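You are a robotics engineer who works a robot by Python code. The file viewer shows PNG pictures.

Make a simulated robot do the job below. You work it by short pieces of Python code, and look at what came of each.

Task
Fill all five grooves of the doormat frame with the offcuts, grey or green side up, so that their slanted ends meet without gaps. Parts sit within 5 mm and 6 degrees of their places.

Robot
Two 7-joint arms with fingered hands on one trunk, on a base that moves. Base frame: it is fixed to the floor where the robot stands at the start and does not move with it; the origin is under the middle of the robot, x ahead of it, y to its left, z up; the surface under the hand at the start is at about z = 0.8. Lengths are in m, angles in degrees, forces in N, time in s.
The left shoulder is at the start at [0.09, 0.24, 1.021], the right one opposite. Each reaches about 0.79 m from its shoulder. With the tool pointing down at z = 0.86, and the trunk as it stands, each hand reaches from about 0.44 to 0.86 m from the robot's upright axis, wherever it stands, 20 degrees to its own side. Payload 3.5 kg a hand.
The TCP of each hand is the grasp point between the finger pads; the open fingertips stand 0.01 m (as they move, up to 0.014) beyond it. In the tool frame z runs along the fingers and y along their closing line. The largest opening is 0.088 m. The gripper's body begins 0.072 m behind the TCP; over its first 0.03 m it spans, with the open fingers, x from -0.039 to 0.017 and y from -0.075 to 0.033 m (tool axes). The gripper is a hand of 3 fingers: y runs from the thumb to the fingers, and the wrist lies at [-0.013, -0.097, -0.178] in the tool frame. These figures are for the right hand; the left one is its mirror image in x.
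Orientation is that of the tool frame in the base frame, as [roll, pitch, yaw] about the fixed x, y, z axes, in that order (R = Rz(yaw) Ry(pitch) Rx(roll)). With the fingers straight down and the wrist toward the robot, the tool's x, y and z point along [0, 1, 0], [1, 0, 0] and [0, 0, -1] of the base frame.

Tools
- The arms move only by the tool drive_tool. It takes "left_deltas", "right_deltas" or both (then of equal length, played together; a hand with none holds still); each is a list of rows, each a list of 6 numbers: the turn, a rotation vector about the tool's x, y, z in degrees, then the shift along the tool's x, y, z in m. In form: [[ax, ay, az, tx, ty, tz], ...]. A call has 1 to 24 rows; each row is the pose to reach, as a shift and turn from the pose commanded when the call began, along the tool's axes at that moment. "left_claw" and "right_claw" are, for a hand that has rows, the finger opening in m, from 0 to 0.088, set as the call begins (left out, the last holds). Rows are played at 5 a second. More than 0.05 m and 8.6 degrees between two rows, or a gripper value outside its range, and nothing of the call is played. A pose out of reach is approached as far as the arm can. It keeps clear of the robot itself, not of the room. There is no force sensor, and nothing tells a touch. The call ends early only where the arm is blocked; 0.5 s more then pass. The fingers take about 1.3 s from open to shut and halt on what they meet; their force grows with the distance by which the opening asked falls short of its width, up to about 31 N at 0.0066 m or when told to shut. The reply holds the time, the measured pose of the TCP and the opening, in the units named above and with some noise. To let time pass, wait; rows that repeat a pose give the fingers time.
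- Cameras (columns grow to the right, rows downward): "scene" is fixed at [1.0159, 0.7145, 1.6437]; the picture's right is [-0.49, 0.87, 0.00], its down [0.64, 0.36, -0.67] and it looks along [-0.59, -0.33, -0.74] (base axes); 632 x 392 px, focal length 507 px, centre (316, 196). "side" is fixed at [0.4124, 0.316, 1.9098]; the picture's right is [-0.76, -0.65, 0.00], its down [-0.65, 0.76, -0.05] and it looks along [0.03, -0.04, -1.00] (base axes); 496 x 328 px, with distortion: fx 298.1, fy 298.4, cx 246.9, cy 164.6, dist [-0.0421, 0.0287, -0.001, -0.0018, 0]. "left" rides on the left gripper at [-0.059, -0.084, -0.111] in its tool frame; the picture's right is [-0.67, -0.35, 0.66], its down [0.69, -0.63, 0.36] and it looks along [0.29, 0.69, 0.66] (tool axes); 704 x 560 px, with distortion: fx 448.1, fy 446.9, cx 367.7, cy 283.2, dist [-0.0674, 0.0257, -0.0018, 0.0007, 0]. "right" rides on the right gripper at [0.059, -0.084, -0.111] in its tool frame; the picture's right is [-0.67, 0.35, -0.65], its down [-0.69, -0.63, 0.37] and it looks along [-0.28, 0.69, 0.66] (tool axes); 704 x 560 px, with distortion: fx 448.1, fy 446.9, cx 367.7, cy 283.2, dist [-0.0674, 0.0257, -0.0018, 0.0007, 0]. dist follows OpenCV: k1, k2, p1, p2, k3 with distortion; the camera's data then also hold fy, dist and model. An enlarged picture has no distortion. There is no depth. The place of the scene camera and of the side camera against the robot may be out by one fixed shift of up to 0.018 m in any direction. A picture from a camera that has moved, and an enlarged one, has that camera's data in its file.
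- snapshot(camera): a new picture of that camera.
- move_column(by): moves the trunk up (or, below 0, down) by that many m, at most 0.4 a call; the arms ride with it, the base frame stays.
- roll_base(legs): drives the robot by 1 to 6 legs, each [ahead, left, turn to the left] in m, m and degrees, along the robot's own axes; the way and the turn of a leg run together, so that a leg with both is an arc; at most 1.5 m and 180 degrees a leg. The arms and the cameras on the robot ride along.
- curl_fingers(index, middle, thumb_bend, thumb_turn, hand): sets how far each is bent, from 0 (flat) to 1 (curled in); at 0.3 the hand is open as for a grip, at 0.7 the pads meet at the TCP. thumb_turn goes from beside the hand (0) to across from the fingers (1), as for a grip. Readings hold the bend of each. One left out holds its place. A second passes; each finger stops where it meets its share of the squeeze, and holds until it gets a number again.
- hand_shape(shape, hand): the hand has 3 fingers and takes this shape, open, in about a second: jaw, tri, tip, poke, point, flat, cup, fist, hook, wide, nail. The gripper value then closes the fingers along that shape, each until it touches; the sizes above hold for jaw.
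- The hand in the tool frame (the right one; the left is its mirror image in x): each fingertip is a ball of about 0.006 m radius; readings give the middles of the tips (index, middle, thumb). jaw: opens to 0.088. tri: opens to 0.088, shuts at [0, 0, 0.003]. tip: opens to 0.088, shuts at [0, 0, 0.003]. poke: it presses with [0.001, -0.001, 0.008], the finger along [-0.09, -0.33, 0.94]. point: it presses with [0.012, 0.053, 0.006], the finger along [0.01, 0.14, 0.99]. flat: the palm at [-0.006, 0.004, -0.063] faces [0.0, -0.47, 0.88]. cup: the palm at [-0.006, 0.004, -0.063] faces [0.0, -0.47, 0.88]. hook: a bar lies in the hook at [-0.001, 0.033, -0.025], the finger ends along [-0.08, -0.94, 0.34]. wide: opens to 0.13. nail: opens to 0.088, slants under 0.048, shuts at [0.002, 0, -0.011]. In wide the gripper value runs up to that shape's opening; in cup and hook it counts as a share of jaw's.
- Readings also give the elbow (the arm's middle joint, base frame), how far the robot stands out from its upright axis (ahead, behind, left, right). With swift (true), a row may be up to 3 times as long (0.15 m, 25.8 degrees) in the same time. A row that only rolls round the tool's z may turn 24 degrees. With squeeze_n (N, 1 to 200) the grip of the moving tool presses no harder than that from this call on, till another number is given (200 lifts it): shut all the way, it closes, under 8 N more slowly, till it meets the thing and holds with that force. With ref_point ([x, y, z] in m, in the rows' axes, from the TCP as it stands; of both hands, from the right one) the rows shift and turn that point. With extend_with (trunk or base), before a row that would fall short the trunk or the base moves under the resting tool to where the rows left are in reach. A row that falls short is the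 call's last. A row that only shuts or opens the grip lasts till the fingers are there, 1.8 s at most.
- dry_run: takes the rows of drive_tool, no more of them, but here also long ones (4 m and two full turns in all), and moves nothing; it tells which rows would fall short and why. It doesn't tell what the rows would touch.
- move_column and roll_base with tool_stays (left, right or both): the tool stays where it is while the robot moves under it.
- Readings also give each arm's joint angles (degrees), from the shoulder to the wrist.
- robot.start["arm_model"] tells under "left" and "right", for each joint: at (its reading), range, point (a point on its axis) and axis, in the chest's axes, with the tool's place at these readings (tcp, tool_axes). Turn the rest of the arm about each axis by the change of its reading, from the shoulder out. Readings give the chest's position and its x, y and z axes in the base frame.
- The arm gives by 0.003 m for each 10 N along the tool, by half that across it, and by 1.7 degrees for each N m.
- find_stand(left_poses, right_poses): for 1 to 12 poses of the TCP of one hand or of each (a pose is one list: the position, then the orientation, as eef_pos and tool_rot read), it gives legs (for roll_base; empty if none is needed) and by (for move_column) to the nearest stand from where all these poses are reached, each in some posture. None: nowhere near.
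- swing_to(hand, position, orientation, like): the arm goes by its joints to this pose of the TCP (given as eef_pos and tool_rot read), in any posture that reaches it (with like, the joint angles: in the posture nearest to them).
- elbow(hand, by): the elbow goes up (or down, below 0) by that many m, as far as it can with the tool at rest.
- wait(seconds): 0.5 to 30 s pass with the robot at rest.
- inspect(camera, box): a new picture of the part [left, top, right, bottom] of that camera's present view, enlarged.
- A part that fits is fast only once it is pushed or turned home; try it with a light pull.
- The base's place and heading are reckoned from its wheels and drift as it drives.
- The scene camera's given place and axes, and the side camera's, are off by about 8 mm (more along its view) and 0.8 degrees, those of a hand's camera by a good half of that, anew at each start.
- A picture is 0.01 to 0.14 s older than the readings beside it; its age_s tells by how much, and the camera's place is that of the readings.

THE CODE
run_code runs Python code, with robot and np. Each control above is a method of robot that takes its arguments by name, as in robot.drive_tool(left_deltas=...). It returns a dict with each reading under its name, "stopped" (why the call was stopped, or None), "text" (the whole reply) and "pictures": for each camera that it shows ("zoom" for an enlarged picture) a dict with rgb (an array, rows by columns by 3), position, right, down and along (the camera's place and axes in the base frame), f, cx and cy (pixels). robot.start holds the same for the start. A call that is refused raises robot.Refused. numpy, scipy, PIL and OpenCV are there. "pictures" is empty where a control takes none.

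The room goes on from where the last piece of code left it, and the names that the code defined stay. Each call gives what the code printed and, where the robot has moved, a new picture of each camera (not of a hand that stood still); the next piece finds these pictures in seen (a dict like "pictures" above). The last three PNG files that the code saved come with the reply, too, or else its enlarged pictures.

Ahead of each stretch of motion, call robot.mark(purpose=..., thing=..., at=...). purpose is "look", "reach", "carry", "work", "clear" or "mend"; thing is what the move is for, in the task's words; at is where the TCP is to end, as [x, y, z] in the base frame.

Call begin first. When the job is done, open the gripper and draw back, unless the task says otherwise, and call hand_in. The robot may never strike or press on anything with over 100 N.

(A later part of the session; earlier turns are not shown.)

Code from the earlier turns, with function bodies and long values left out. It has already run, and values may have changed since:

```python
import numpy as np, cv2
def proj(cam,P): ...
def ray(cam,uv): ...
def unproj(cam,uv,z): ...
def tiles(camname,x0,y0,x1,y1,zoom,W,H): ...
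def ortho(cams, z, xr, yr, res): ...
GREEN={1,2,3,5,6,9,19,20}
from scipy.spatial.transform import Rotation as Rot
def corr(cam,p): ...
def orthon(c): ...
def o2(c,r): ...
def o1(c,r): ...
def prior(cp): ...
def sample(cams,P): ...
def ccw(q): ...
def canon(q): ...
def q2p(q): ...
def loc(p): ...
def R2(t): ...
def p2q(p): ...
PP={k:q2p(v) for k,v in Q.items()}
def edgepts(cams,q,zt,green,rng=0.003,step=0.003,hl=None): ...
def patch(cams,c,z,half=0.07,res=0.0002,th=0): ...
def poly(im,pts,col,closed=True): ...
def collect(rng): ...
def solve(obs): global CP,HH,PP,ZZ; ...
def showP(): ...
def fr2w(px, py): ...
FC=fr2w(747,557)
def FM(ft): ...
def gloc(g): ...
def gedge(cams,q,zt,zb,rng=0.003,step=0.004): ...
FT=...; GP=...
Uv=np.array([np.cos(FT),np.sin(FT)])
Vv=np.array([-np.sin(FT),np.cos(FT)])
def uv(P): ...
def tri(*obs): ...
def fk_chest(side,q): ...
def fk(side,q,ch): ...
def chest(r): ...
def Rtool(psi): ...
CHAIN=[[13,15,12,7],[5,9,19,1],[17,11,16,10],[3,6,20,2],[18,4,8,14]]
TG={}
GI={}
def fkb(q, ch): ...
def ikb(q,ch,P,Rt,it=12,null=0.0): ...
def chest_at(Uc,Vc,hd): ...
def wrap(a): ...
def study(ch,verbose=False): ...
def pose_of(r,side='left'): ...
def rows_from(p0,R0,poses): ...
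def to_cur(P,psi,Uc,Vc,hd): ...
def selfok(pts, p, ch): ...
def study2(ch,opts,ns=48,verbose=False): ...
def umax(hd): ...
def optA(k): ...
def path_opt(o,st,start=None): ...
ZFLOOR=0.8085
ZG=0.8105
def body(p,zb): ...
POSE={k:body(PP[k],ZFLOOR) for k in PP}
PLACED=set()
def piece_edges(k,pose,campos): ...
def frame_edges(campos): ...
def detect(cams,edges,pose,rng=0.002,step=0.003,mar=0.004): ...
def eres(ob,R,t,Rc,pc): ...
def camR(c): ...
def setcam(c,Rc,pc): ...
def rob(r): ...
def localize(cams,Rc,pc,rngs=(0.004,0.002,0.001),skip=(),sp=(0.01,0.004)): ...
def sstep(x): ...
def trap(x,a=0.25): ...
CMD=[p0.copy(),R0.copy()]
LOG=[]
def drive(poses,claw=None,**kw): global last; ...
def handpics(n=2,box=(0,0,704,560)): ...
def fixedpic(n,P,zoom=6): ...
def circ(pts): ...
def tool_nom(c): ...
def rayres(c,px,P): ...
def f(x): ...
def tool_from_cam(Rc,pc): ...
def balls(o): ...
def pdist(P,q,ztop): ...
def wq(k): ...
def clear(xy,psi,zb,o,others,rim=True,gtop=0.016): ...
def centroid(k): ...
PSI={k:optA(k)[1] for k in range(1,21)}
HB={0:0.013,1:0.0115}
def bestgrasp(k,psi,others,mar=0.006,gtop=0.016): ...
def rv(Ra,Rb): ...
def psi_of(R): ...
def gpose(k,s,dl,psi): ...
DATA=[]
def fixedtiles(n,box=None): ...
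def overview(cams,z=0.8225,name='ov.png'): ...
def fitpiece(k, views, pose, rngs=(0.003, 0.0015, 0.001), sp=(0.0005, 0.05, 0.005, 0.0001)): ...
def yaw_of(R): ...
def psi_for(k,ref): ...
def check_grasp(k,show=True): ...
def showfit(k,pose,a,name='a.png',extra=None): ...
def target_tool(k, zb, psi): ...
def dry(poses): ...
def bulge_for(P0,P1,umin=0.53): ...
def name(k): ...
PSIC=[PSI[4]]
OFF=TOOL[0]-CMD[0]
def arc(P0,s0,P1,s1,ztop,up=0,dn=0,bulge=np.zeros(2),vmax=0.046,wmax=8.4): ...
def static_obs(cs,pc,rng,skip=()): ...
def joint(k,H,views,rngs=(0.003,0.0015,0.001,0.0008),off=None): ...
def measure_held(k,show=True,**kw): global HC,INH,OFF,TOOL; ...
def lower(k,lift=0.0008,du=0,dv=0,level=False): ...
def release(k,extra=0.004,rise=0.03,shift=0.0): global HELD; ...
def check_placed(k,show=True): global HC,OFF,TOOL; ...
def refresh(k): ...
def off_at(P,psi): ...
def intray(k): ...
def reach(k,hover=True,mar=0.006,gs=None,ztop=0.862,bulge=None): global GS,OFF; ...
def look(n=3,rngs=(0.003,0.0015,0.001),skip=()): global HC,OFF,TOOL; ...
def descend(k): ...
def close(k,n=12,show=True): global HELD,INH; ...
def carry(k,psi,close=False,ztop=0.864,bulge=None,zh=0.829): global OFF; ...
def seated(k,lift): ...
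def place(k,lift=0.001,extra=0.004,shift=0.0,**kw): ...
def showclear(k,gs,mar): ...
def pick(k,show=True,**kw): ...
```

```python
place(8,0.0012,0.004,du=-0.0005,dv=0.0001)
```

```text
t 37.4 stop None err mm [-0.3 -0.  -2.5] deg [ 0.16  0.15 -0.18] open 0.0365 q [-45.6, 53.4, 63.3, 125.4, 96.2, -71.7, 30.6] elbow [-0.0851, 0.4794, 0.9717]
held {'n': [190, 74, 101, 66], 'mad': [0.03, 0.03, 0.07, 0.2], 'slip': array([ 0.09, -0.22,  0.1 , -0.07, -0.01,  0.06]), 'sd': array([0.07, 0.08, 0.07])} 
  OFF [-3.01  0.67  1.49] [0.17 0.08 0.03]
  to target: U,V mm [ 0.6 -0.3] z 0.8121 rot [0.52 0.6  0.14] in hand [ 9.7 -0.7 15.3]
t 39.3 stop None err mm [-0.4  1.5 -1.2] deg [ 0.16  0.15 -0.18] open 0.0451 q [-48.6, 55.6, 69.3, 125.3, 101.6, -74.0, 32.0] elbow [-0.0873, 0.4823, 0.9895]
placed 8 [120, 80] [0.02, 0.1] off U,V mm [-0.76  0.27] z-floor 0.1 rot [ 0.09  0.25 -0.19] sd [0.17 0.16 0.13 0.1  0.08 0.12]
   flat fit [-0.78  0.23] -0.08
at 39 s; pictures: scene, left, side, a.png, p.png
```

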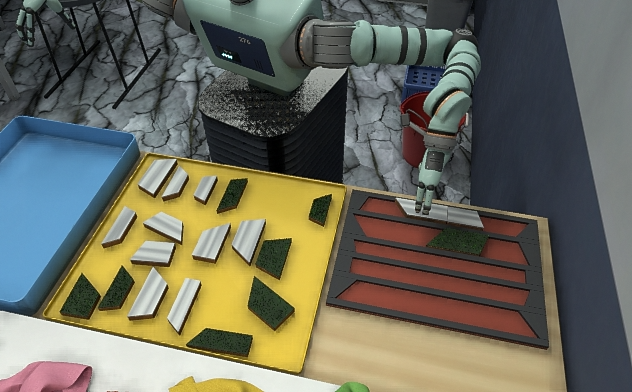

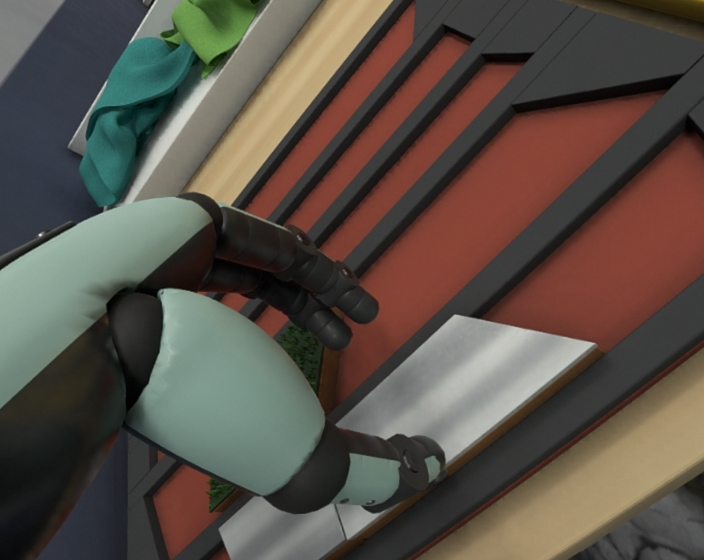

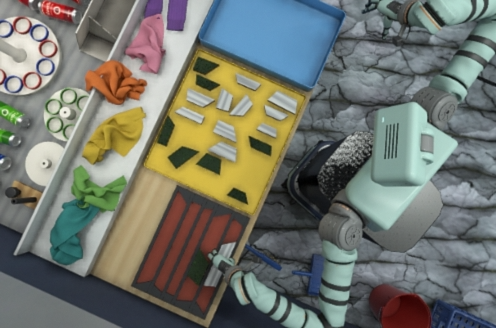

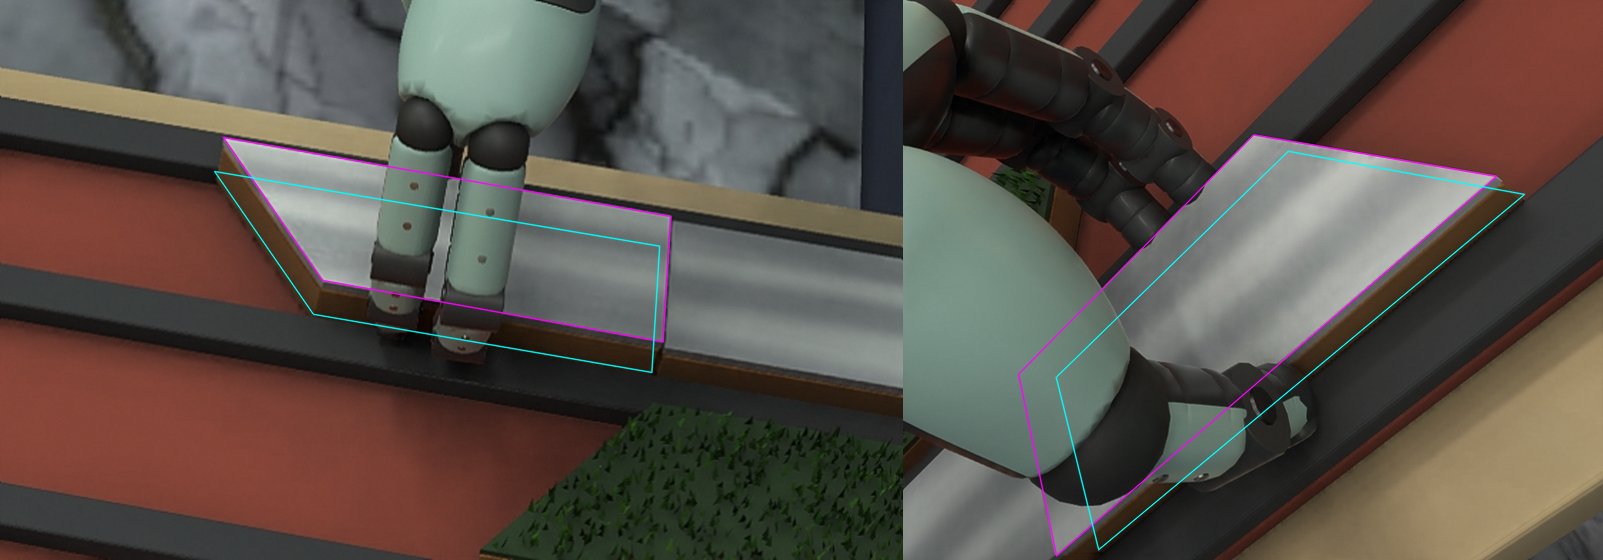

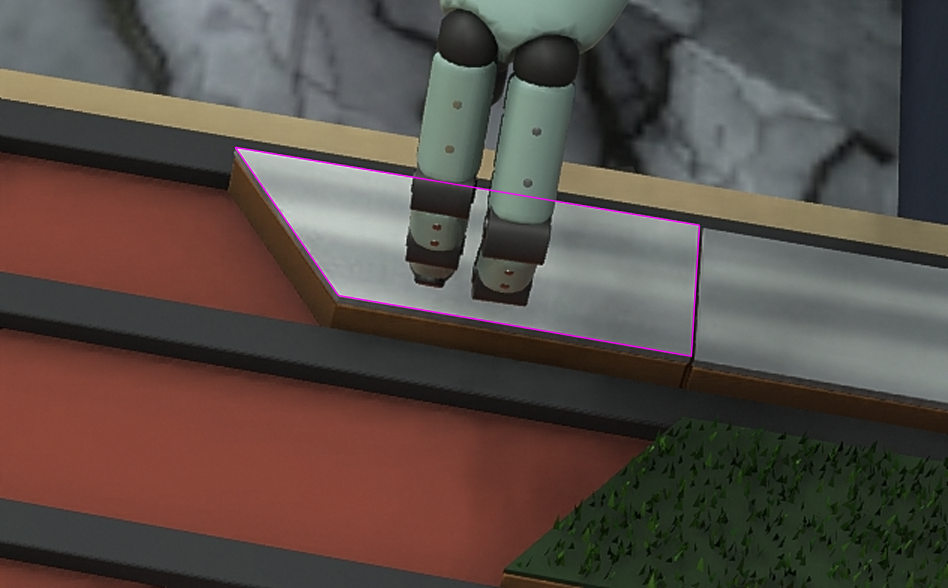

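```python
TG0={k:v.copy() for k,v in TG.items()}
def ends(k,pose=None):
    # where the two ends cross the groove's middle line (s, to the right)
    q=(wq(k)-FC)@FM(FT);n=GP[GI[k]][0];o=[]
    for a,b in((q[1],q[2]),(q[3],q[0])): o.append(a[0]+(b[0]-a[0])*(n-a[1])/(b[1]-a[1]))
    return sorted(o)
def retarget(k):
    g=GP[GI[k]];ch=CHAIN[GI[k]];i=ch.index(k);a=i;b=i
    while a>0 and ch[a-1] not in PLACED: a-=1
    while b<3 and ch[b+1] not in PLACED: b+=1
    L=g[2] if a==0 else ends(ch[a-1])[1];Rr=g[3] if b==3 else ends(ch[b+1])[0]
    gap=(Rr-L-sum(PP[j][4] for j in ch[a:b+1]))/(b-a+2);s=L+gap*(i-a+1)+sum(PP[j][4] for j in ch[a:i])+PP[k][4]/2
    TG[k][:2]=FM(FT)@np.array([s,g[0]])+FC;print('gap %.2f mm, target moved %.2f'%(gap*1e3,(TG[k][:2]-TG0[k][:2])@Vv*1e3))
k=14;retarget(k)
if pick(k) and carry(k,17): measure_held(k)
```

```text
gap 1.53 mm, target moved 0.41
tray 14 [115, 115] [0.06, 0.19] [ 0.19  0.02 -0.16] ok
grasp s -0.6 dl 0.0 clear 3.2 30.0
16 every row is in reach
t 44.1 stop None err mm [-0.   1.5 -3.9] deg [-0.21  0.3   0.1 ] open 0.047 q [75.4, 46.6, -43.9, 110.6, 81.2, -117.7, 105.0] elbow [0.3743, 0.3741, 0.9305]
loc {'n': 340, 'mad': 0.079, 'd': array([ 0.07, -0.05,  0.05, -2.41,  1.43, -1.07]), 'sd': array([0.13, 0.16, 0.17])} OFF [-5.49  4.27 -0.33] [-0.09  0.03  0.29]
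piece 14 {'n': [79, 55, 79], 'mad': [0.05, 0.19, 0.03], 'd': array([ 0.  , -0.  , -0.06, -0.  ,  0.02, -0.04]), 'sd': array([0.03, 0.03, 0.08, 0.04, 0.06, 0.05])}
  piece in tool mm [-1.   1.9 34.8] yaw off -0.35
t 45.0 stop None err mm [-1.7  1.3 -2.2] deg [-0.    0.2  -0.05] open 0.047 q [73.4, 45.6, -44.5, 109.7, 77.4, -114.8, 102.6] elbow [0.3707, 0.3723, 0.9202]
loc {'n': 297, 'mad': 0.066, 'd': array([ 0.04, -0.09,  0.04, -0.37, -0.07,  0.17]), 'sd': array([0.11, 0.15, 0.15])} OFF [-5.74  4.33  0.  ] [-0.05  0.15  0.11]
piece 14 {'n': [86, 62, 71], 'mad': [0.07, 0.21, 0.04], 'd': array([ 0.01, -0.  ,  0.  , -0.01, -0.01, -0.01]), 'sd': array([0.03, 0.03, 0.09, 0.04, 0.06, 0.05])}
  piece in tool mm [ 0.6 -0.2 16.1] yaw off 0.19
t 45.9 stop None err mm [-1.6  1.3 -2.1] deg [-0.    0.2  -0.05] open 0.0378 q [73.4, 45.6, -44.5, 109.7, 77.4, -114.8, 102.6] elbow [0.3741, 0.3714, 0.9245]
[[-0.0058, 0.0248, 0.0032], [0.01, 0.0247, 0.0029], [-0.0005, -0.0258, 0.0029]]
held {'n': [234, 65, 83, 59], 'mad': [0.06, 0.03, 0.08, 0.19], 'slip': array([-0.05, -0.05, -0.78,  0.09, -0.23, -0.17]), 'sd': array([0.06, 0.1 , 0.08])} 
  OFF [-5.84  4.42  0.12] [-0.14  0.15  0.09]
  to target: U,V mm [-157.02  432.36] z 0.809 rot [ 0.11  0.07 15.27] in hand [ 0.7 -0.8 16. ]
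15 every row is in reach
t 49.9 stop None err mm [ 0.6  1.9 -1.3] deg [ 0.29  0.08 -0.21] open 0.0366 q [-22.6, 48.3, 60.8, 139.2, 98.9, -104.4, 53.7] elbow [-0.036, 0.4774, 0.883]
held {'n': [176, 59, 44, 65], 'mad': [0.09, 0.03, 0.08, 0.18], 'slip': array([-0.28,  1.12,  0.34,  0.11,  0.52,  0.68]), 'sd': array([0.11, 0.09, 0.14])} 
  OFF [-1.83  2.2   2.02] [ 0.12 -0.01 -0.1 ]
  to target: U,V mm [-1.98 -1.09] z 0.8291 rot [-1.34  0.16  0.45] in hand [ 0.8 -0.3 16.6]
at 50 s; pictures: scene, left, side, a.png
```

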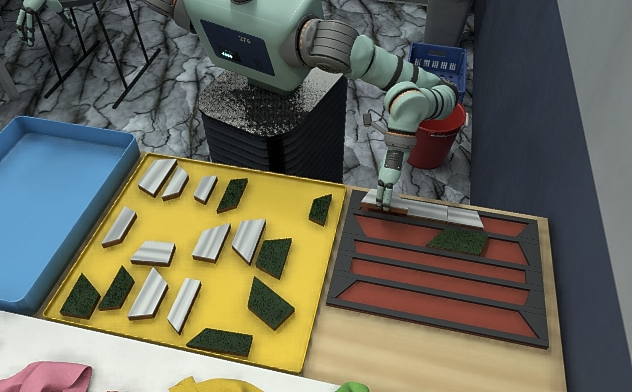

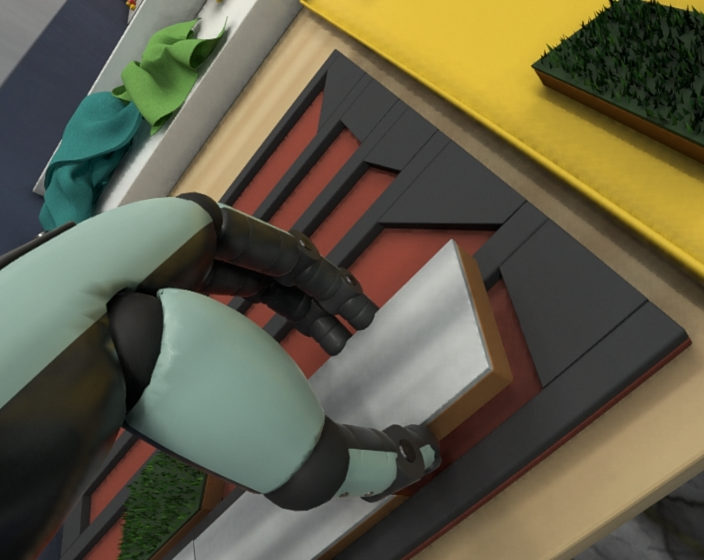

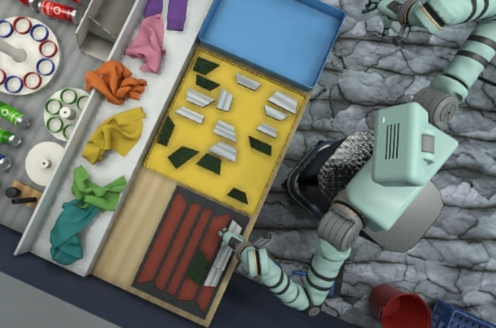

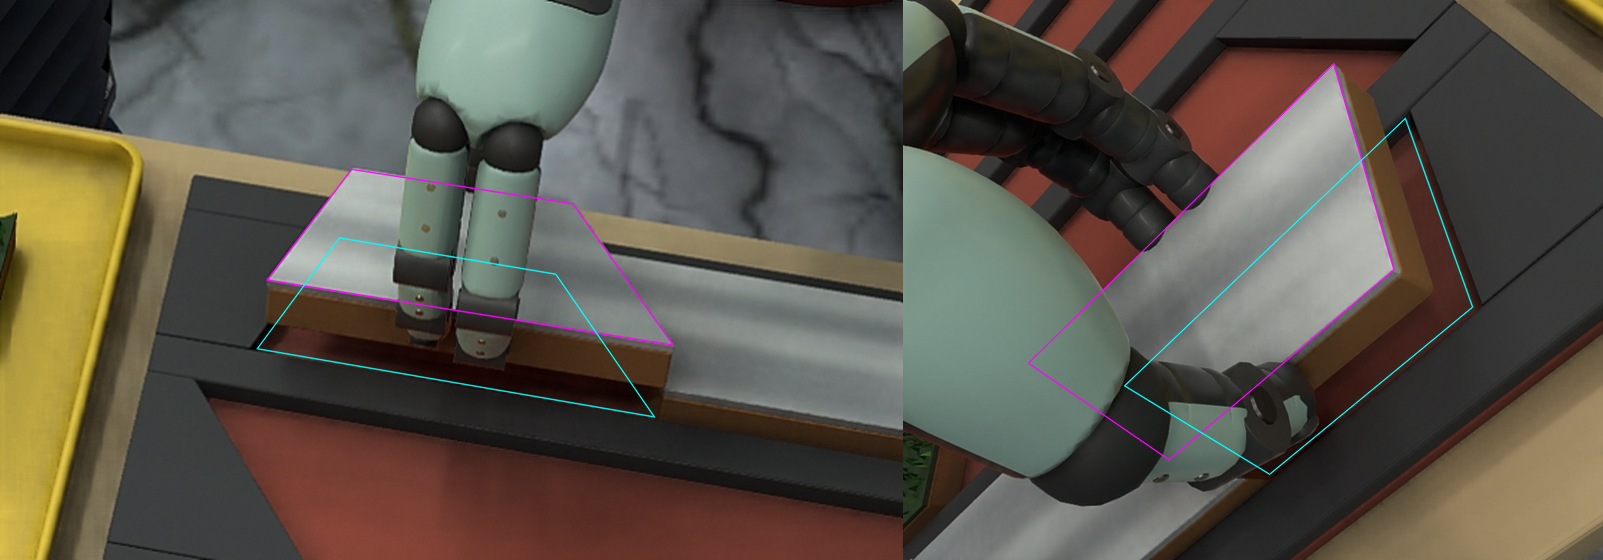

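```python
place(14,0.0012,0.004,du=-0.0003)
def simik(q,poses,ch,sub=4,null=0.0):
    q=np.array(q,float)[None];out=[];p,R,_,_=fkb(q,ch);pp,Rp=p[0],R[0]
    for P,Rt in poses:
        w=Rot.from_matrix(Rt@Rp.T).as_rotvec()
        for t in np.arange(1,sub+1)/sub:
            q,e,pts=ikb(q,ch,(pp+(P-pp)*t)[None],(Rot.from_rotvec(w*t).as_matrix()@Rp)[None],5,null)
        pp,Rp=P,Rt;out.append((q[0].copy(),e[0],pts[0]))
    return out
chN=chest(last)
for i in range(len(LOG)-1):
    a,b=LOG[i],LOG[i+1]
    if np.linalg.norm(a[0]-b[0])<0.06: continue
    Ps,ss=arc(a[0],psi_of(a[1]),b[0],psi_of(b[1]),0.863,up=1,dn=0.5,bulge=bulge_for(a[0],b[0]))
    o=simik(a[2]['left_joint angles'],[(p,Rtool(s)) for p,s in zip(Ps,ss)],chN)
    print(i,np.round(o[-1][0]),np.round(b[2]['left_joint angles']),np.round(o[-1][2][3],3),b[2]['left_elbow'])
```

```text
t 50.9 stop None err mm [ 0.5  0.3 -1.4] deg [ 0.26  0.18 -0.26] open 0.0361 q [-22.1, 45.0, 57.9, 139.9, 95.0, -103.3, 52.0] elbow [-0.0416, 0.4678, 0.8687]
held {'n': [154, 59, 70, 67], 'mad': [0.05, 0.04, 0.04, 0.19], 'slip': array([ 0.55,  0.11, -0.13,  0.15, -0.17, -0.42]), 'sd': array([0.08, 0.08, 0.09])} 
  OFF [-1.93  1.45  1.66] [ 0.12  0.1  -0.03]
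  to target: U,V mm [0.82 0.53] z 0.8118 rot [-1.29 -0.52 -0.2 ] in hand [ 0.9 -0.5 16.2]
t 52.7 stop None err mm [-0.4  1.7 -1. ] deg [ 0.29  0.09 -0.06] open 0.0456 q [-23.8, 49.8, 62.7, 139.9, 100.9, -105.1, 56.0] elbow [-0.0355, 0.4832, 0.8899]
placed 14 [101, 70] [0.05, 0.18] off U,V mm [-0.58 -0.3 ] z-floor 0.4 rot [ 0.27  0.34 -0.13] sd [0.18 0.22 0.11 0.09 0.07 0.11]
   flat fit [-0.75 -0.38] 0.06
1 [ 40.  83. -17.  85. 138. -85. -32.] [ 39.  84. -17.  85. 139. -84. -32.] [0.214 0.522 0.987] [0.2122, 0.5246, 0.9862]
3 [-46.  57.  67. 105. 109. -72.  11.] [-45.  56.  68. 105. 110. -74.  11.] [-0.08   0.487  0.986] [-0.0809, 0.4889, 0.9799]
6 [-13. 105.  23. 122. 144. -58. -39.] [-15. 103.  26. 122. 142. -59. -37.] [0.143 0.53  1.088] [0.1395, 0.5304, 1.0804]
9 [-41.  67.  61.  98. 106. -69.  14.] [-39.  66.  60.  98. 106. -70.  14.] [-0.031  0.515  0.994] [-0.0337, 0.5148, 0.9907]
12 [-23. 128.  27. 123. 163. -43. -62.] [-30. 125.  35. 122. 157. -45. -57.] [0.212 0.475 1.167] [0.2073, 0.4851, 1.1565]
15 [-51.  57.  65. 125.  98. -68.  32.] [-47.  55.  66. 126.  99. -73.  32.] [-0.089  0.483  1.001] [-0.0877, 0.4811, 0.979]
18 [-66. 147.  85. 103.  84. -75. 104.] [  75.   47.  -44.  111.   81. -118.  105.] [0.316 0.415 1.111] [0.3743, 0.3741, 0.9305]
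21 [ -24.   49.   60.  139.   98. -102.   54.] [ -23.   48.   61.  139.   99. -104.   54.] [-0.04   0.478  0.888] [-0.036, 0.4774, 0.883]
at 53 s; pictures: scene, left, side, a.png, p.png
```

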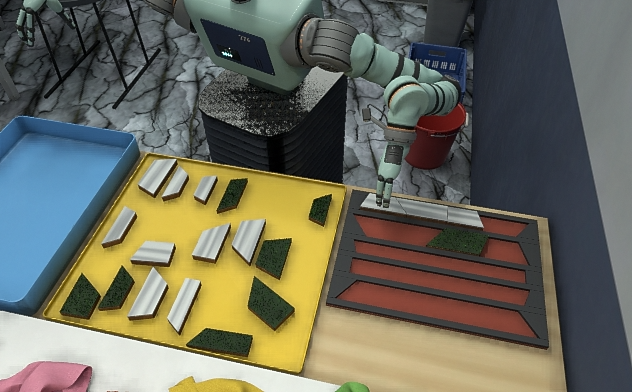

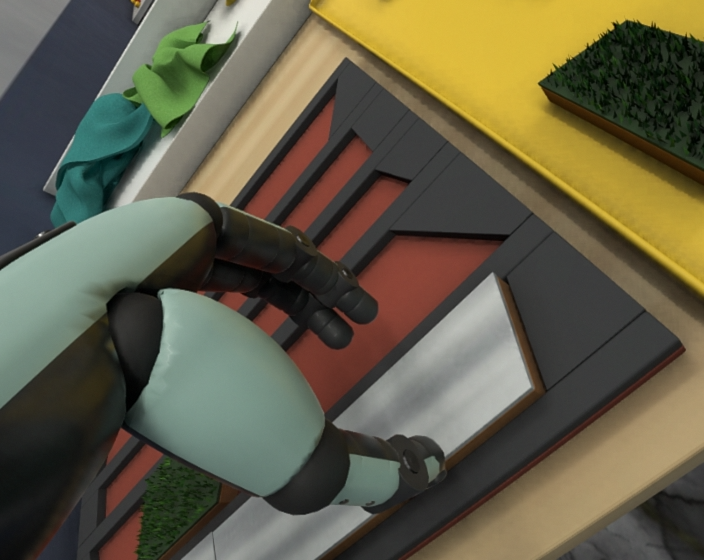

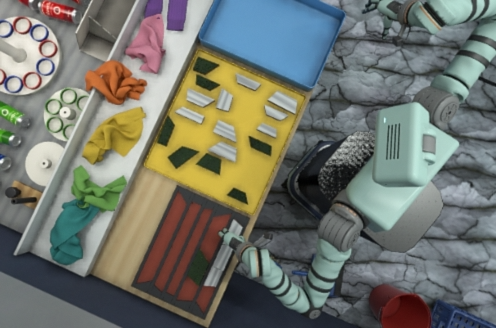

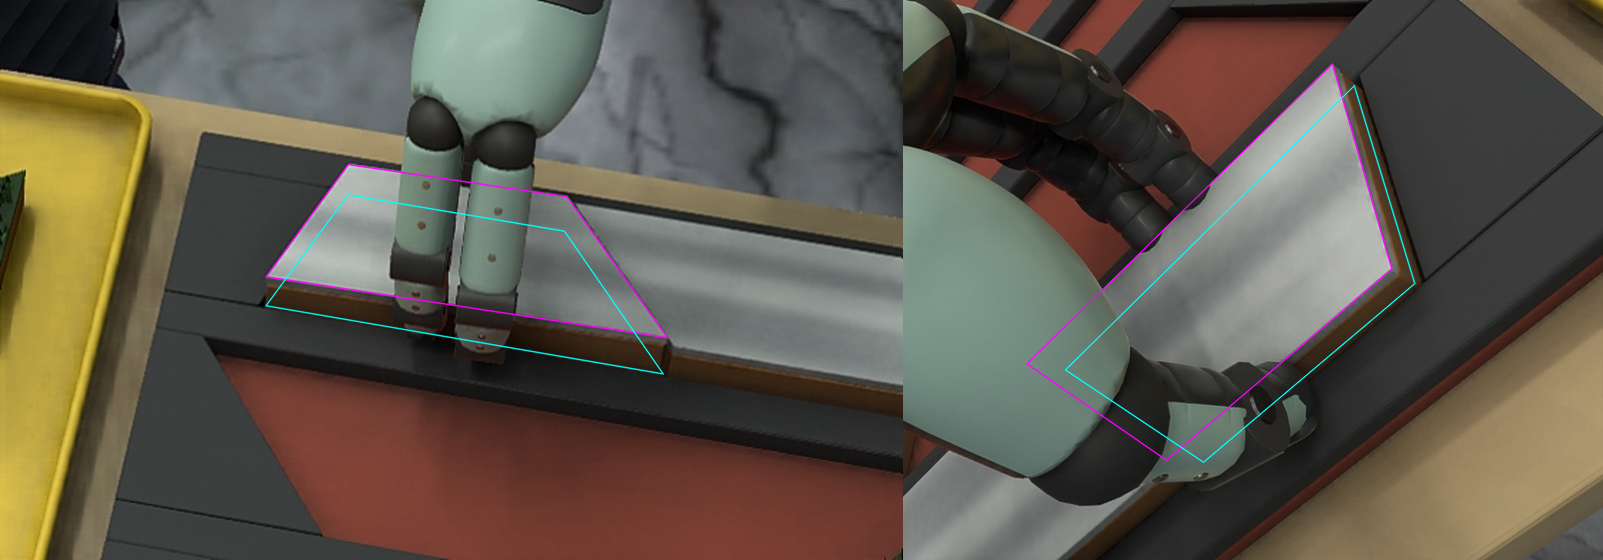

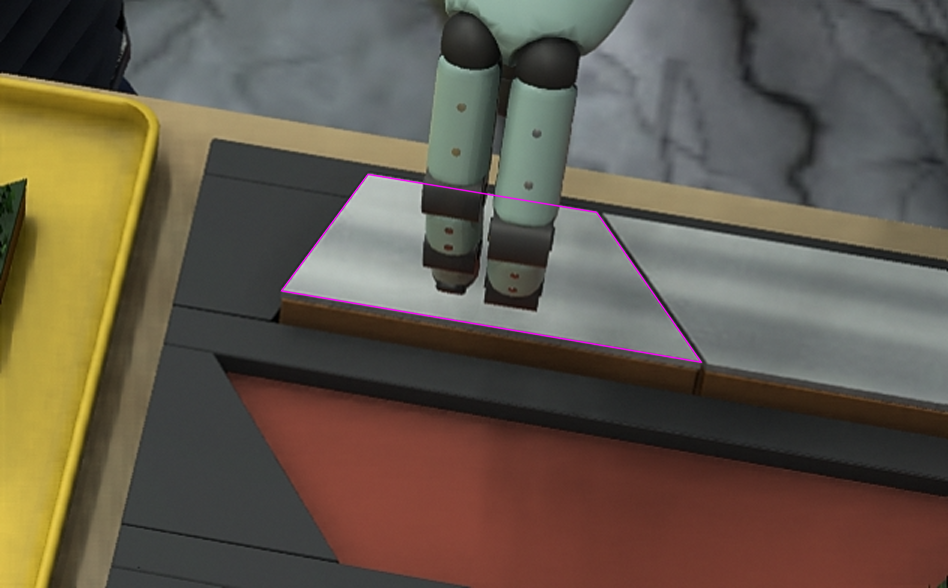

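```python
def armcheck(o):
    pts=np.array([x[2] for x in o]);el=pts[:,3];w=uv(el);over=w[:,0]>0.31
    return dict(err=round(max(x[1] for x in o)*1e3,1),elbow_over_table=round(float(el[over,2].min()),3) if over.any() else None,maxV=round(float(uv(pts[:,3:])[...,1].max()),3),q=np.round(o[-1][0]).astype(int).tolist(),elz=round(float(el[-1,2]),3))
def simseq(seq,q,P,ps,ch,place_psi=None,null=0.0):
    for k in seq:
        G=gpose(k,0,0,PSI[k]);pp=PSI[k]+wrap(np.degrees(TG[k][2])-yaw_of(POSE[k][0]));pp=place_psi[k] if place_psi and k in place_psi else pp;T=np.r_[TG[k][:2],0.827]
        for lab,(A,a,B,b) in(('reach',(P,ps,G,PSI[k])),('carry',(G,PSI[k],T,pp))):
            Ps,ss=arc(A,a,B,b,0.863,up=1,dn=1,bulge=bulge_for(A,B));o=simik(q,[(p,Rtool(s)) for p,s in zip(Ps,ss)],ch,null=null);q=o[-1][0];print(k,lab,armcheck(o))
        P,ps=T,pp
    return q
simseq([2,16,10,9,5,15,12],last['left_joint angles'],CMD[0],PSIC[0],chN);
```

```text
2 reach {'err': np.float64(0.0), 'elbow_over_table': 0.913, 'maxV': 0.485, 'q': [49, 62, -8, 85, 88, -88, 28], 'elz': 0.913}
2 carry {'err': np.float64(0.0), 'elbow_over_table': 0.922, 'maxV': 0.487, 'q': [-17, 56, 49, 129, 90, -97, 53], 'elz': 0.891}
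16 reach {'err': np.float64(0.0), 'elbow_over_table': 0.918, 'maxV': 0.488, 'q': [78, 30, -33, 73, 102, -94, -1], 'elz': 0.918}
16 carry {'err': np.float64(0.0), 'elbow_over_table': 0.925, 'maxV': 0.496, 'q': [-13, 63, 48, 108, 92, -88, 37], 'elz': 0.913}
10 reach {'err': np.float64(0.0), 'elbow_over_table': 0.905, 'maxV': 0.496, 'q': [56, 57, -29, 124, 107, -89, 18], 'elz': 0.905}
10 carry {'err': np.float64(0.0), 'elbow_over_table': 0.916, 'maxV': 0.493, 'q': [-13, 69, 40, 119, 86, -86, 55], 'elz': 0.935}
9 reach {'err': np.float64(0.0), 'elbow_over_table': 0.921, 'maxV': 0.493, 'q': [44, 68, -19, 127, 114, -85, 8], 'elz': 0.921}
9 carry {'err': np.float64(0.0), 'elbow_over_table': 0.933, 'maxV': 0.568, 'q': [-4, 72, 43, 75, 99, -81, 11], 'elz': 0.943}
5 reach {'err': np.float64(0.0), 'elbow_over_table': None, 'maxV': 0.568, 'q': [0, 71, 27, 118, 138, -100, -20], 'elz': 0.926}
5 carry {'err': np.float64(0.0), 'elbow_over_table': None, 'maxV': 0.647, 'q': [7, 78, 39, 47, 105, -82, -10], 'elz': 0.964}
15 reach {'err': np.float64(0.0), 'elbow_over_table': 0.945, 'maxV': 0.647, 'q': [81, 41, -49, 91, 77, -120, 118], 'elz': 0.945}
15 carry {'err': np.float64(0.0), 'elbow_over_table': 0.954, 'maxV': 0.568, 'q': [9, 84, 18, 59, 108, -69, 3], 'elz': 0.988}
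12 reach {'err': np.float64(0.0), 'elbow_over_table': 0.921, 'maxV': 0.568, 'q': [75, 42, -47, 111, 98, -85, 24], 'elz': 0.921}
12 carry {'err': np.float64(0.0), 'elbow_over_table': 0.932, 'maxV': 0.484, 'q': [26, 113, -41, 81, 130, -31, 5], 'elz': 1.117}
at 53 s; pictures: none, as the robot has not moved
```

```python
def off_at(P,psi):
    X=np.array([np.r_[d[0][:2],0.002*wrap(psi_of(d[1])-psi)]-np.r_[P[:2],0] for d in DATA]);Y=np.array([d[4]-d[0] for d in DATA])
    w=1/(0.08**2+(X**2).sum(1));w/=w.sum();A=np.c_[np.ones(len(X)),X]
    return np.linalg.solve(A.T@(w[:,None]*A)+np.diag([0,1e-3,1e-3,3e-3]),A.T@(w[:,None]*Y))[0]
def dry(poses):
    r=robot.dry_run(left_deltas=rows_from(*CMD,poses));t=r['text'].split('\n')[0]
    a=armcheck(simik(last['left_joint angles'],poses,chest(last)));ok=t.startswith('every row')
    if a['err']<1 and ((a['elbow_over_table'] or 1)<0.895 or a['maxV']>0.675): ok=False
    return ok,t+' '+str(a)
k=2;retarget(k)
if pick(k,hover=False,mar=0.012) and carry(k,17): measure_held(k)
```

```text
gap 1.23 mm, target moved 0.04
tray 2 [137, 87] [0.01, 0.09] [0.03 0.01 0.03] ok
grasp s 1.0 dl 0.0 clear 16.3 21.3
13 every row is in reach {'err': np.float64(0.0), 'elbow_over_table': 0.912, 'maxV': 0.485, 'q': [50, 61, -8, 84, 87, -87, 28], 'elz': 0.912}
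t 55.6 stop None err mm [-0.8  1.8 -2.6] deg [ 0.04  0.2  -0.25] open 0.0665 q [49.9, 62.1, -8.6, 85.0, 87.8, -87.2, 27.9] elbow [0.2744, 0.4722, 0.9108]
loc {'n': 163, 'mad': 0.06, 'd': array([ 0.14,  0.1 , -0.16, -0.05,  0.5 , -0.8 ]), 'sd': array([0.15, 0.36, 0.37])} OFF [-5.57  2.29  0.37] [ 0.06  0.19 -0.23]
piece 2 {'n': [74, 47, 85], 'mad': [0.01, 0.09, 0.07], 'd': array([-0.  , -0.  , -0.06, -0.02, -0.02,  0.03]), 'sd': array([0.03, 0.03, 0.11, 0.06, 0.08, 0.08])}
  piece in tool mm [ 0.5 -0.3 13.6] yaw off 0.17
t 57.1 stop None err mm [-0.8  1.9 -2.4] deg [ 0.12  0.08 -0.25] open 0.0496 q [49.9, 62.1, -8.6, 85.1, 87.7, -87.2, 27.9] elbow [0.2744, 0.4722, 0.9108]
[[-0.0044, 0.0307, 0.0027], [0.0093, 0.0307, 0.003], [-0.0001, -0.0307, 0.0032]]
held {'n': [103, 79, 60, 47], 'mad': [0.09, 0.04, 0.02, 0.11], 'slip': array([-0.25, -0.36, -0.55, -0.17,  0.64,  0.21]), 'sd': array([0.19, 0.18, 0.3 ])} 
  OFF [-5.63  2.32  0.72] [ 0.24  0.15 -0.22]
  to target: U,V mm [-227.74  181.17] z 0.8087 rot [ 0.17  0.27 28.31] in hand [ 0.3  0.  13.9]
11 every row is in reach {'err': np.float64(0.0), 'elbow_over_table': 0.922, 'maxV': 0.485, 'q': [-17, 58, 52, 128, 93, -98, 54], 'elz': 0.902}
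t 59.7 stop None err mm [ 0.8  2.3 -0.8] deg [ 0.12 -0.07 -0.04] open 0.0489 q [-16.6, 57.5, 51.7, 128.9, 92.9, -98.7, 53.5] elbow [0.0112, 0.5045, 0.8988]
held {'n': [172, 74, 74, 1], 'mad': [0.05, 0.04, 0.08, 0.3], 'slip': array([-0.4 , -0.61,  0.49,  0.49,  0.28,  0.77]), 'sd': array([0.16, 0.16, 0.15])} 
  OFF [-3.08  1.77  1.51] [ 0.04 -0.1  -0.01]
  to target: U,V mm [-0.28 -0.7 ] z 0.8284 rot [0.67 1.2  0.5 ] in hand [ 0.8  0.3 14.6]
at 60 s; pictures: scene, left, side, a.png
```

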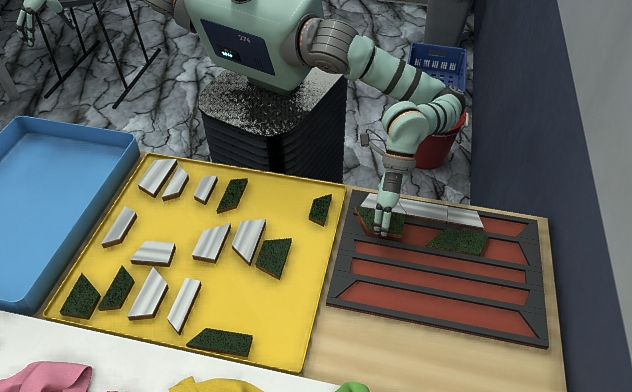

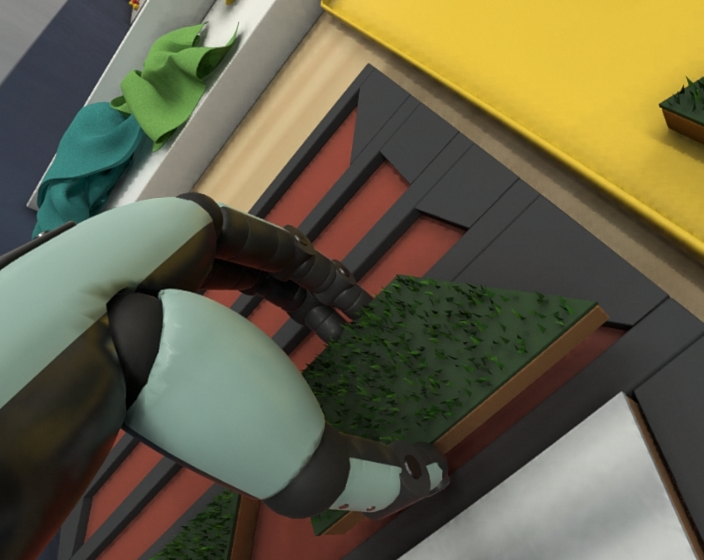

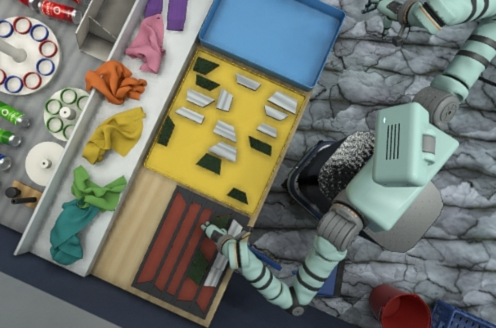

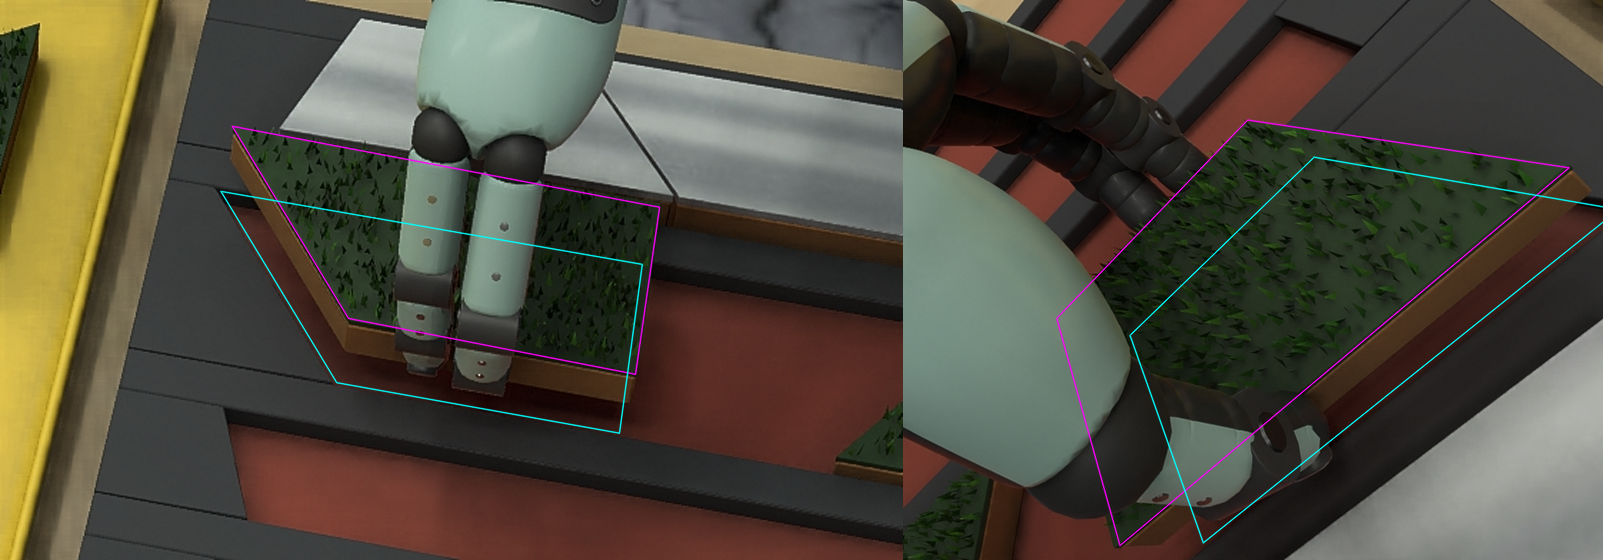

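```python
b=fixedpic('side',POSE[2][1]);im,_=sample([b],np.array([[POSE[2][1]+np.r_[-0.03*Vv,0.012],POSE[6][1]+np.r_[0.02*Vv,0.012],np.r_[TG[16][:2],0.8105],np.r_[TG[16][:2]+0.022*Uv,0.816]]]));print(im)
place(2,0.002,0.003,0.0005);check_placed(14,False)
```

```text
[[[ 40.001   52.001   35.7217]
  [  0.       0.       0.    ]
  [103.1465  52.7812  42.7812]
  [ 51.6875  53.7188  54.4453]]]
t 61.0 stop None err mm [ 0.4  1.9 -2.2] deg [ 0.35 -0.1  -0.04] open 0.0489 q [-16.2, 55.4, 49.2, 129.1, 89.4, -97.2, 52.6] elbow [0.0067, 0.4983, 0.8888]
held {'n': [159, 71, 67, 1], 'mad': [0.03, 0.04, 0.07, 0.1], 'slip': array([ 0.06,  1.15, -0.13,  0.1 , -0.06, -0.15]), 'sd': array([0.17, 0.16, 0.15])} 
  OFF [-3.37  1.66  1.16] [ 0.03  0.07 -0.01]
  to target: U,V mm [ 0.42 -0.1 ] z 0.8123 rot [-0.42  0.64 -0.12] in hand [ 0.9  0.2 14.5]
t 62.8 stop None err mm [-0.2  1.5 -2.8] deg [ 0.35 -0.1  -0.04] open 0.0573 q [-18.0, 60.0, 53.7, 129.0, 95.1, -99.1, 55.9] elbow [0.0116, 0.5103, 0.9099]
placed 2 [87] [0.01] off U,V mm [-0.64  0.29] z-floor -0.24 rot [-0.27  0.34  0.18] sd [0.54 0.6  0.38 1.15 0.39 1.44]
   flat fit [-0.26  0.34] -0.04
placed 14 [78, 54] [0.06, 0.14] off U,V mm [-0.51 -0.3 ] z-floor 0.5 rot [ 0.34  0.33 -0.15] sd [0.25 0.29 0.2  0.12 0.11 0.15]
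   flat fit [-0.79 -0.4 ] 0.19
at 63 s; pictures: scene, left, side, a.png, p.png
```

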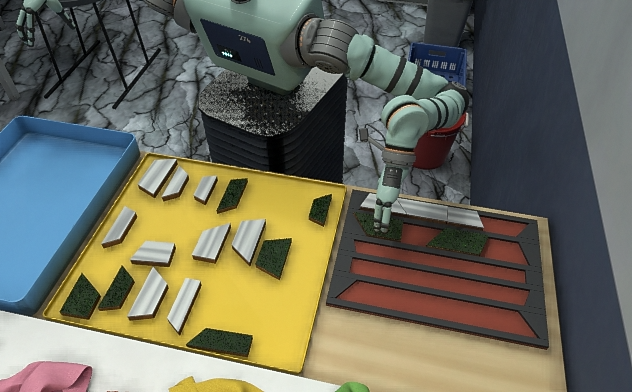

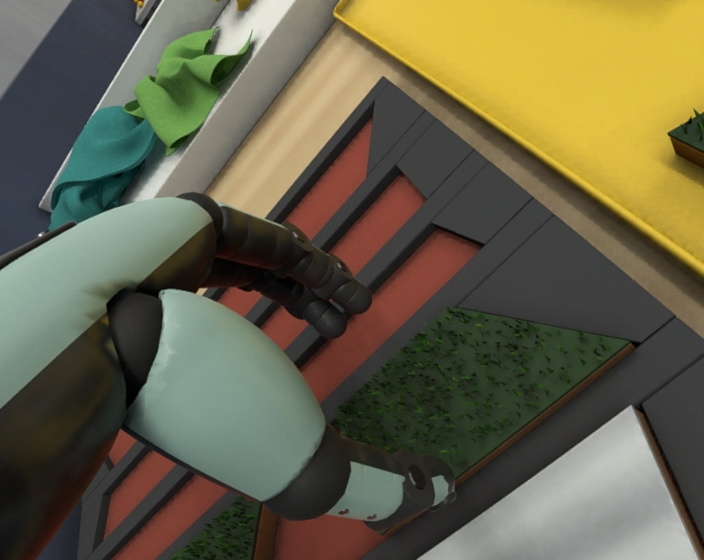

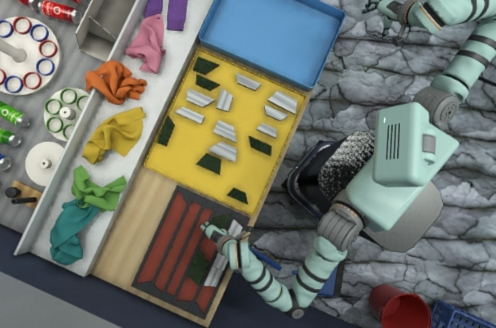

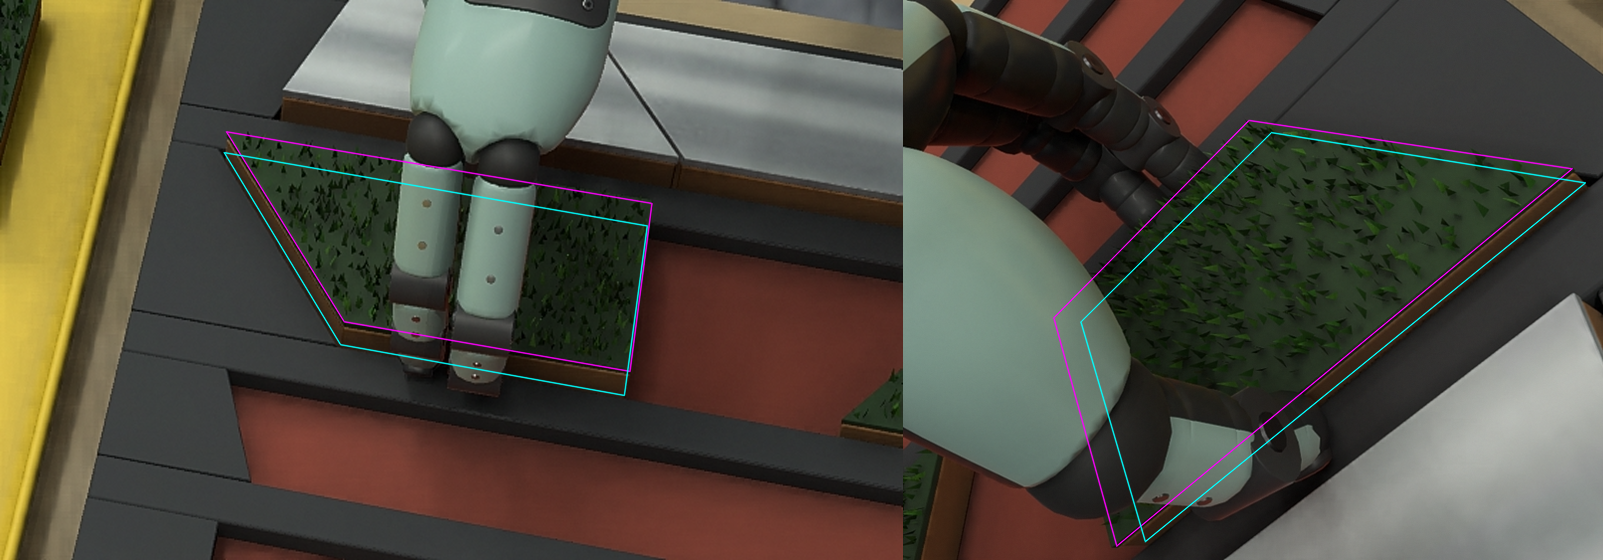

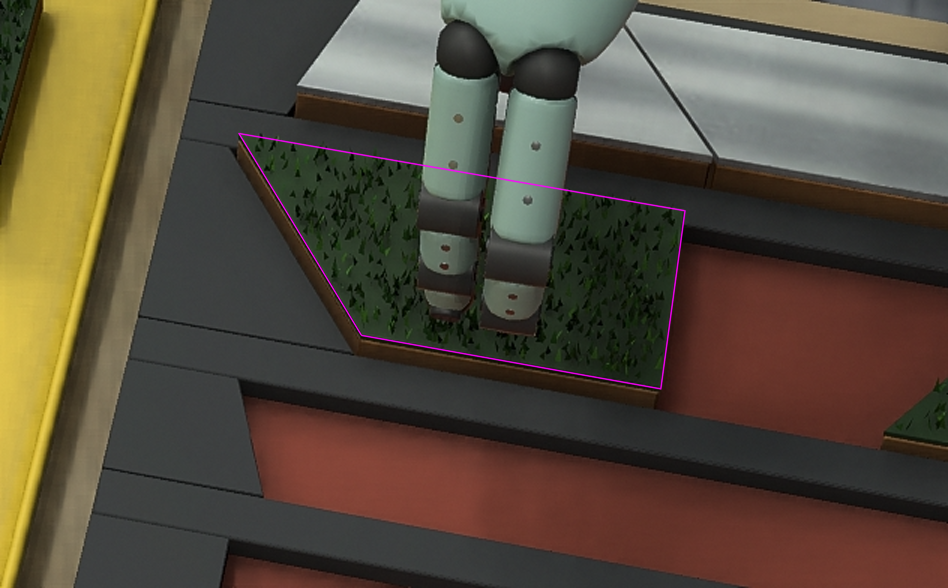

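```python
k=16;retarget(k)
if pick(k,mar=0.008) and carry(k,17): measure_held(k)
```

```text
gap 1.08 mm, target moved 0.00
tray 16 [112, 112] [0.02, 0.09] [ 0.01  0.02 -0.2 ] ok
grasp s 0.3 dl 0.0 clear 6.8 30.0
16 every row is in reach {'err': np.float64(0.0), 'elbow_over_table': 0.924, 'maxV': 0.488, 'q': [81, 30, -33, 70, 104, -95, -1], 'elz': 0.932}
t 66.9 stop None err mm [ 0.9  2.8 -2.1] deg [ 0.22 -0.04  0.07] open 0.0391 q [81.3, 30.4, -32.8, 71.9, 103.7, -95.3, 0.2] elbow [0.4019, 0.2957, 0.932]
loc {'n': 72, 'mad': 0.02, 'd': array([ 0.12,  0.1 , -0.13,  2.45, -0.07,  0.58]), 'sd': array([0.57, 0.55, 0.52])} OFF [-3.36  4.57  0.01] [0.09 0.07 0.05]
piece 16 {'n': [83, 55, 78], 'mad': [0.03, 0.1, 0.02], 'd': array([-0.  , -0.  ,  0.02, -0.02, -0.02, -0.02]), 'sd': array([0.03, 0.03, 0.08, 0.07, 0.06, 0.08])}
  piece in tool mm [-2.3 -1.1 36.3] yaw off -0.03
t 68.0 stop None err mm [ 0.6  0.7 -3.1] deg [ 0.22 -0.04  0.11] open 0.0391 q [78.8, 30.0, -33.1, 72.9, 101.7, -93.4, -1.1] elbow [0.3997, 0.295, 0.9204]
loc {'n': 81, 'mad': 0.049, 'd': array([ 0.33, -0.1 ,  0.08, -1.7 ,  0.02,  0.57]), 'sd': array([0.34, 0.44, 0.39])} OFF [-4.8   5.32  0.39] [ 0.32 -0.14  0.3 ]
piece 16 {'n': [78, 46, 72], 'mad': [0.03, 0.09, 0.04], 'd': array([-0.  , -0.  , -0.01,  0.01, -0.  , -0.01]), 'sd': array([0.03, 0.03, 0.09, 0.07, 0.07, 0.08])}
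  piece in tool mm [ 0.9  0.7 16.4] yaw off -0.26
t 69.1 stop None err mm [ 0.5  0.2 -3. ] deg [ 0.22 -0.04  0.11] open 0.0277 q [78.8, 30.0, -33.1, 72.9, 101.6, -93.4, -1.0] elbow [0.3997, 0.295, 0.9204]
[[-0.0046, 0.0186, 0.0034], [0.0086, 0.0191, 0.0036], [0.0002, -0.0196, 0.0023]]
held {'n': [33, 65, 75, 46], 'mad': [0.04, 0.03, 0.02, 0.09], 'slip': array([ 0.09,  0.25, -0.69,  0.37,  0.52,  0.32]), 'sd': array([0.19, 0.2 , 0.25])} 
  OFF [-5.01  4.87  0.45] [ 0.16 -0.27  0.35]
  to target: U,V mm [-61.37 598.11] z 0.8082 rot [-0.27  0.3  88.96] in hand [ 1.2 -0.1 16.7]
19 every row is in reach {'err': np.float64(0.0), 'elbow_over_table': 0.926, 'maxV': 0.495, 'q': [-13, 65, 49, 107, 95, -90, 37], 'elz': 0.923}
t 74.1 stop None err mm [ 0.2  1.8 -2.5] deg [-0.12  0.07 -0.  ] open 0.027 q [-12.5, 64.7, 49.7, 107.8, 94.7, -90.8, 37.8] elbow [0.04, 0.5191, 0.9214]
held {'n': [178, 57, 82, 54], 'mad': [0.03, 0.05, 0.07, 0.2], 'slip': array([ 0.3 , -0.39,  0.79, -0.09, -0.33, -0.59]), 'sd': array([0.09, 0.08, 0.1 ])} 
  OFF [-3.38  0.54  0.5 ] [-0.11  0.11  0.09]
  to target: U,V mm [0.5  0.83] z 0.8287 rot [ 0.49 -0.11  0.7 ] in hand [ 1.1 -0.4 16.1]
at 74 s; pictures: scene, left, side, a.png
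```

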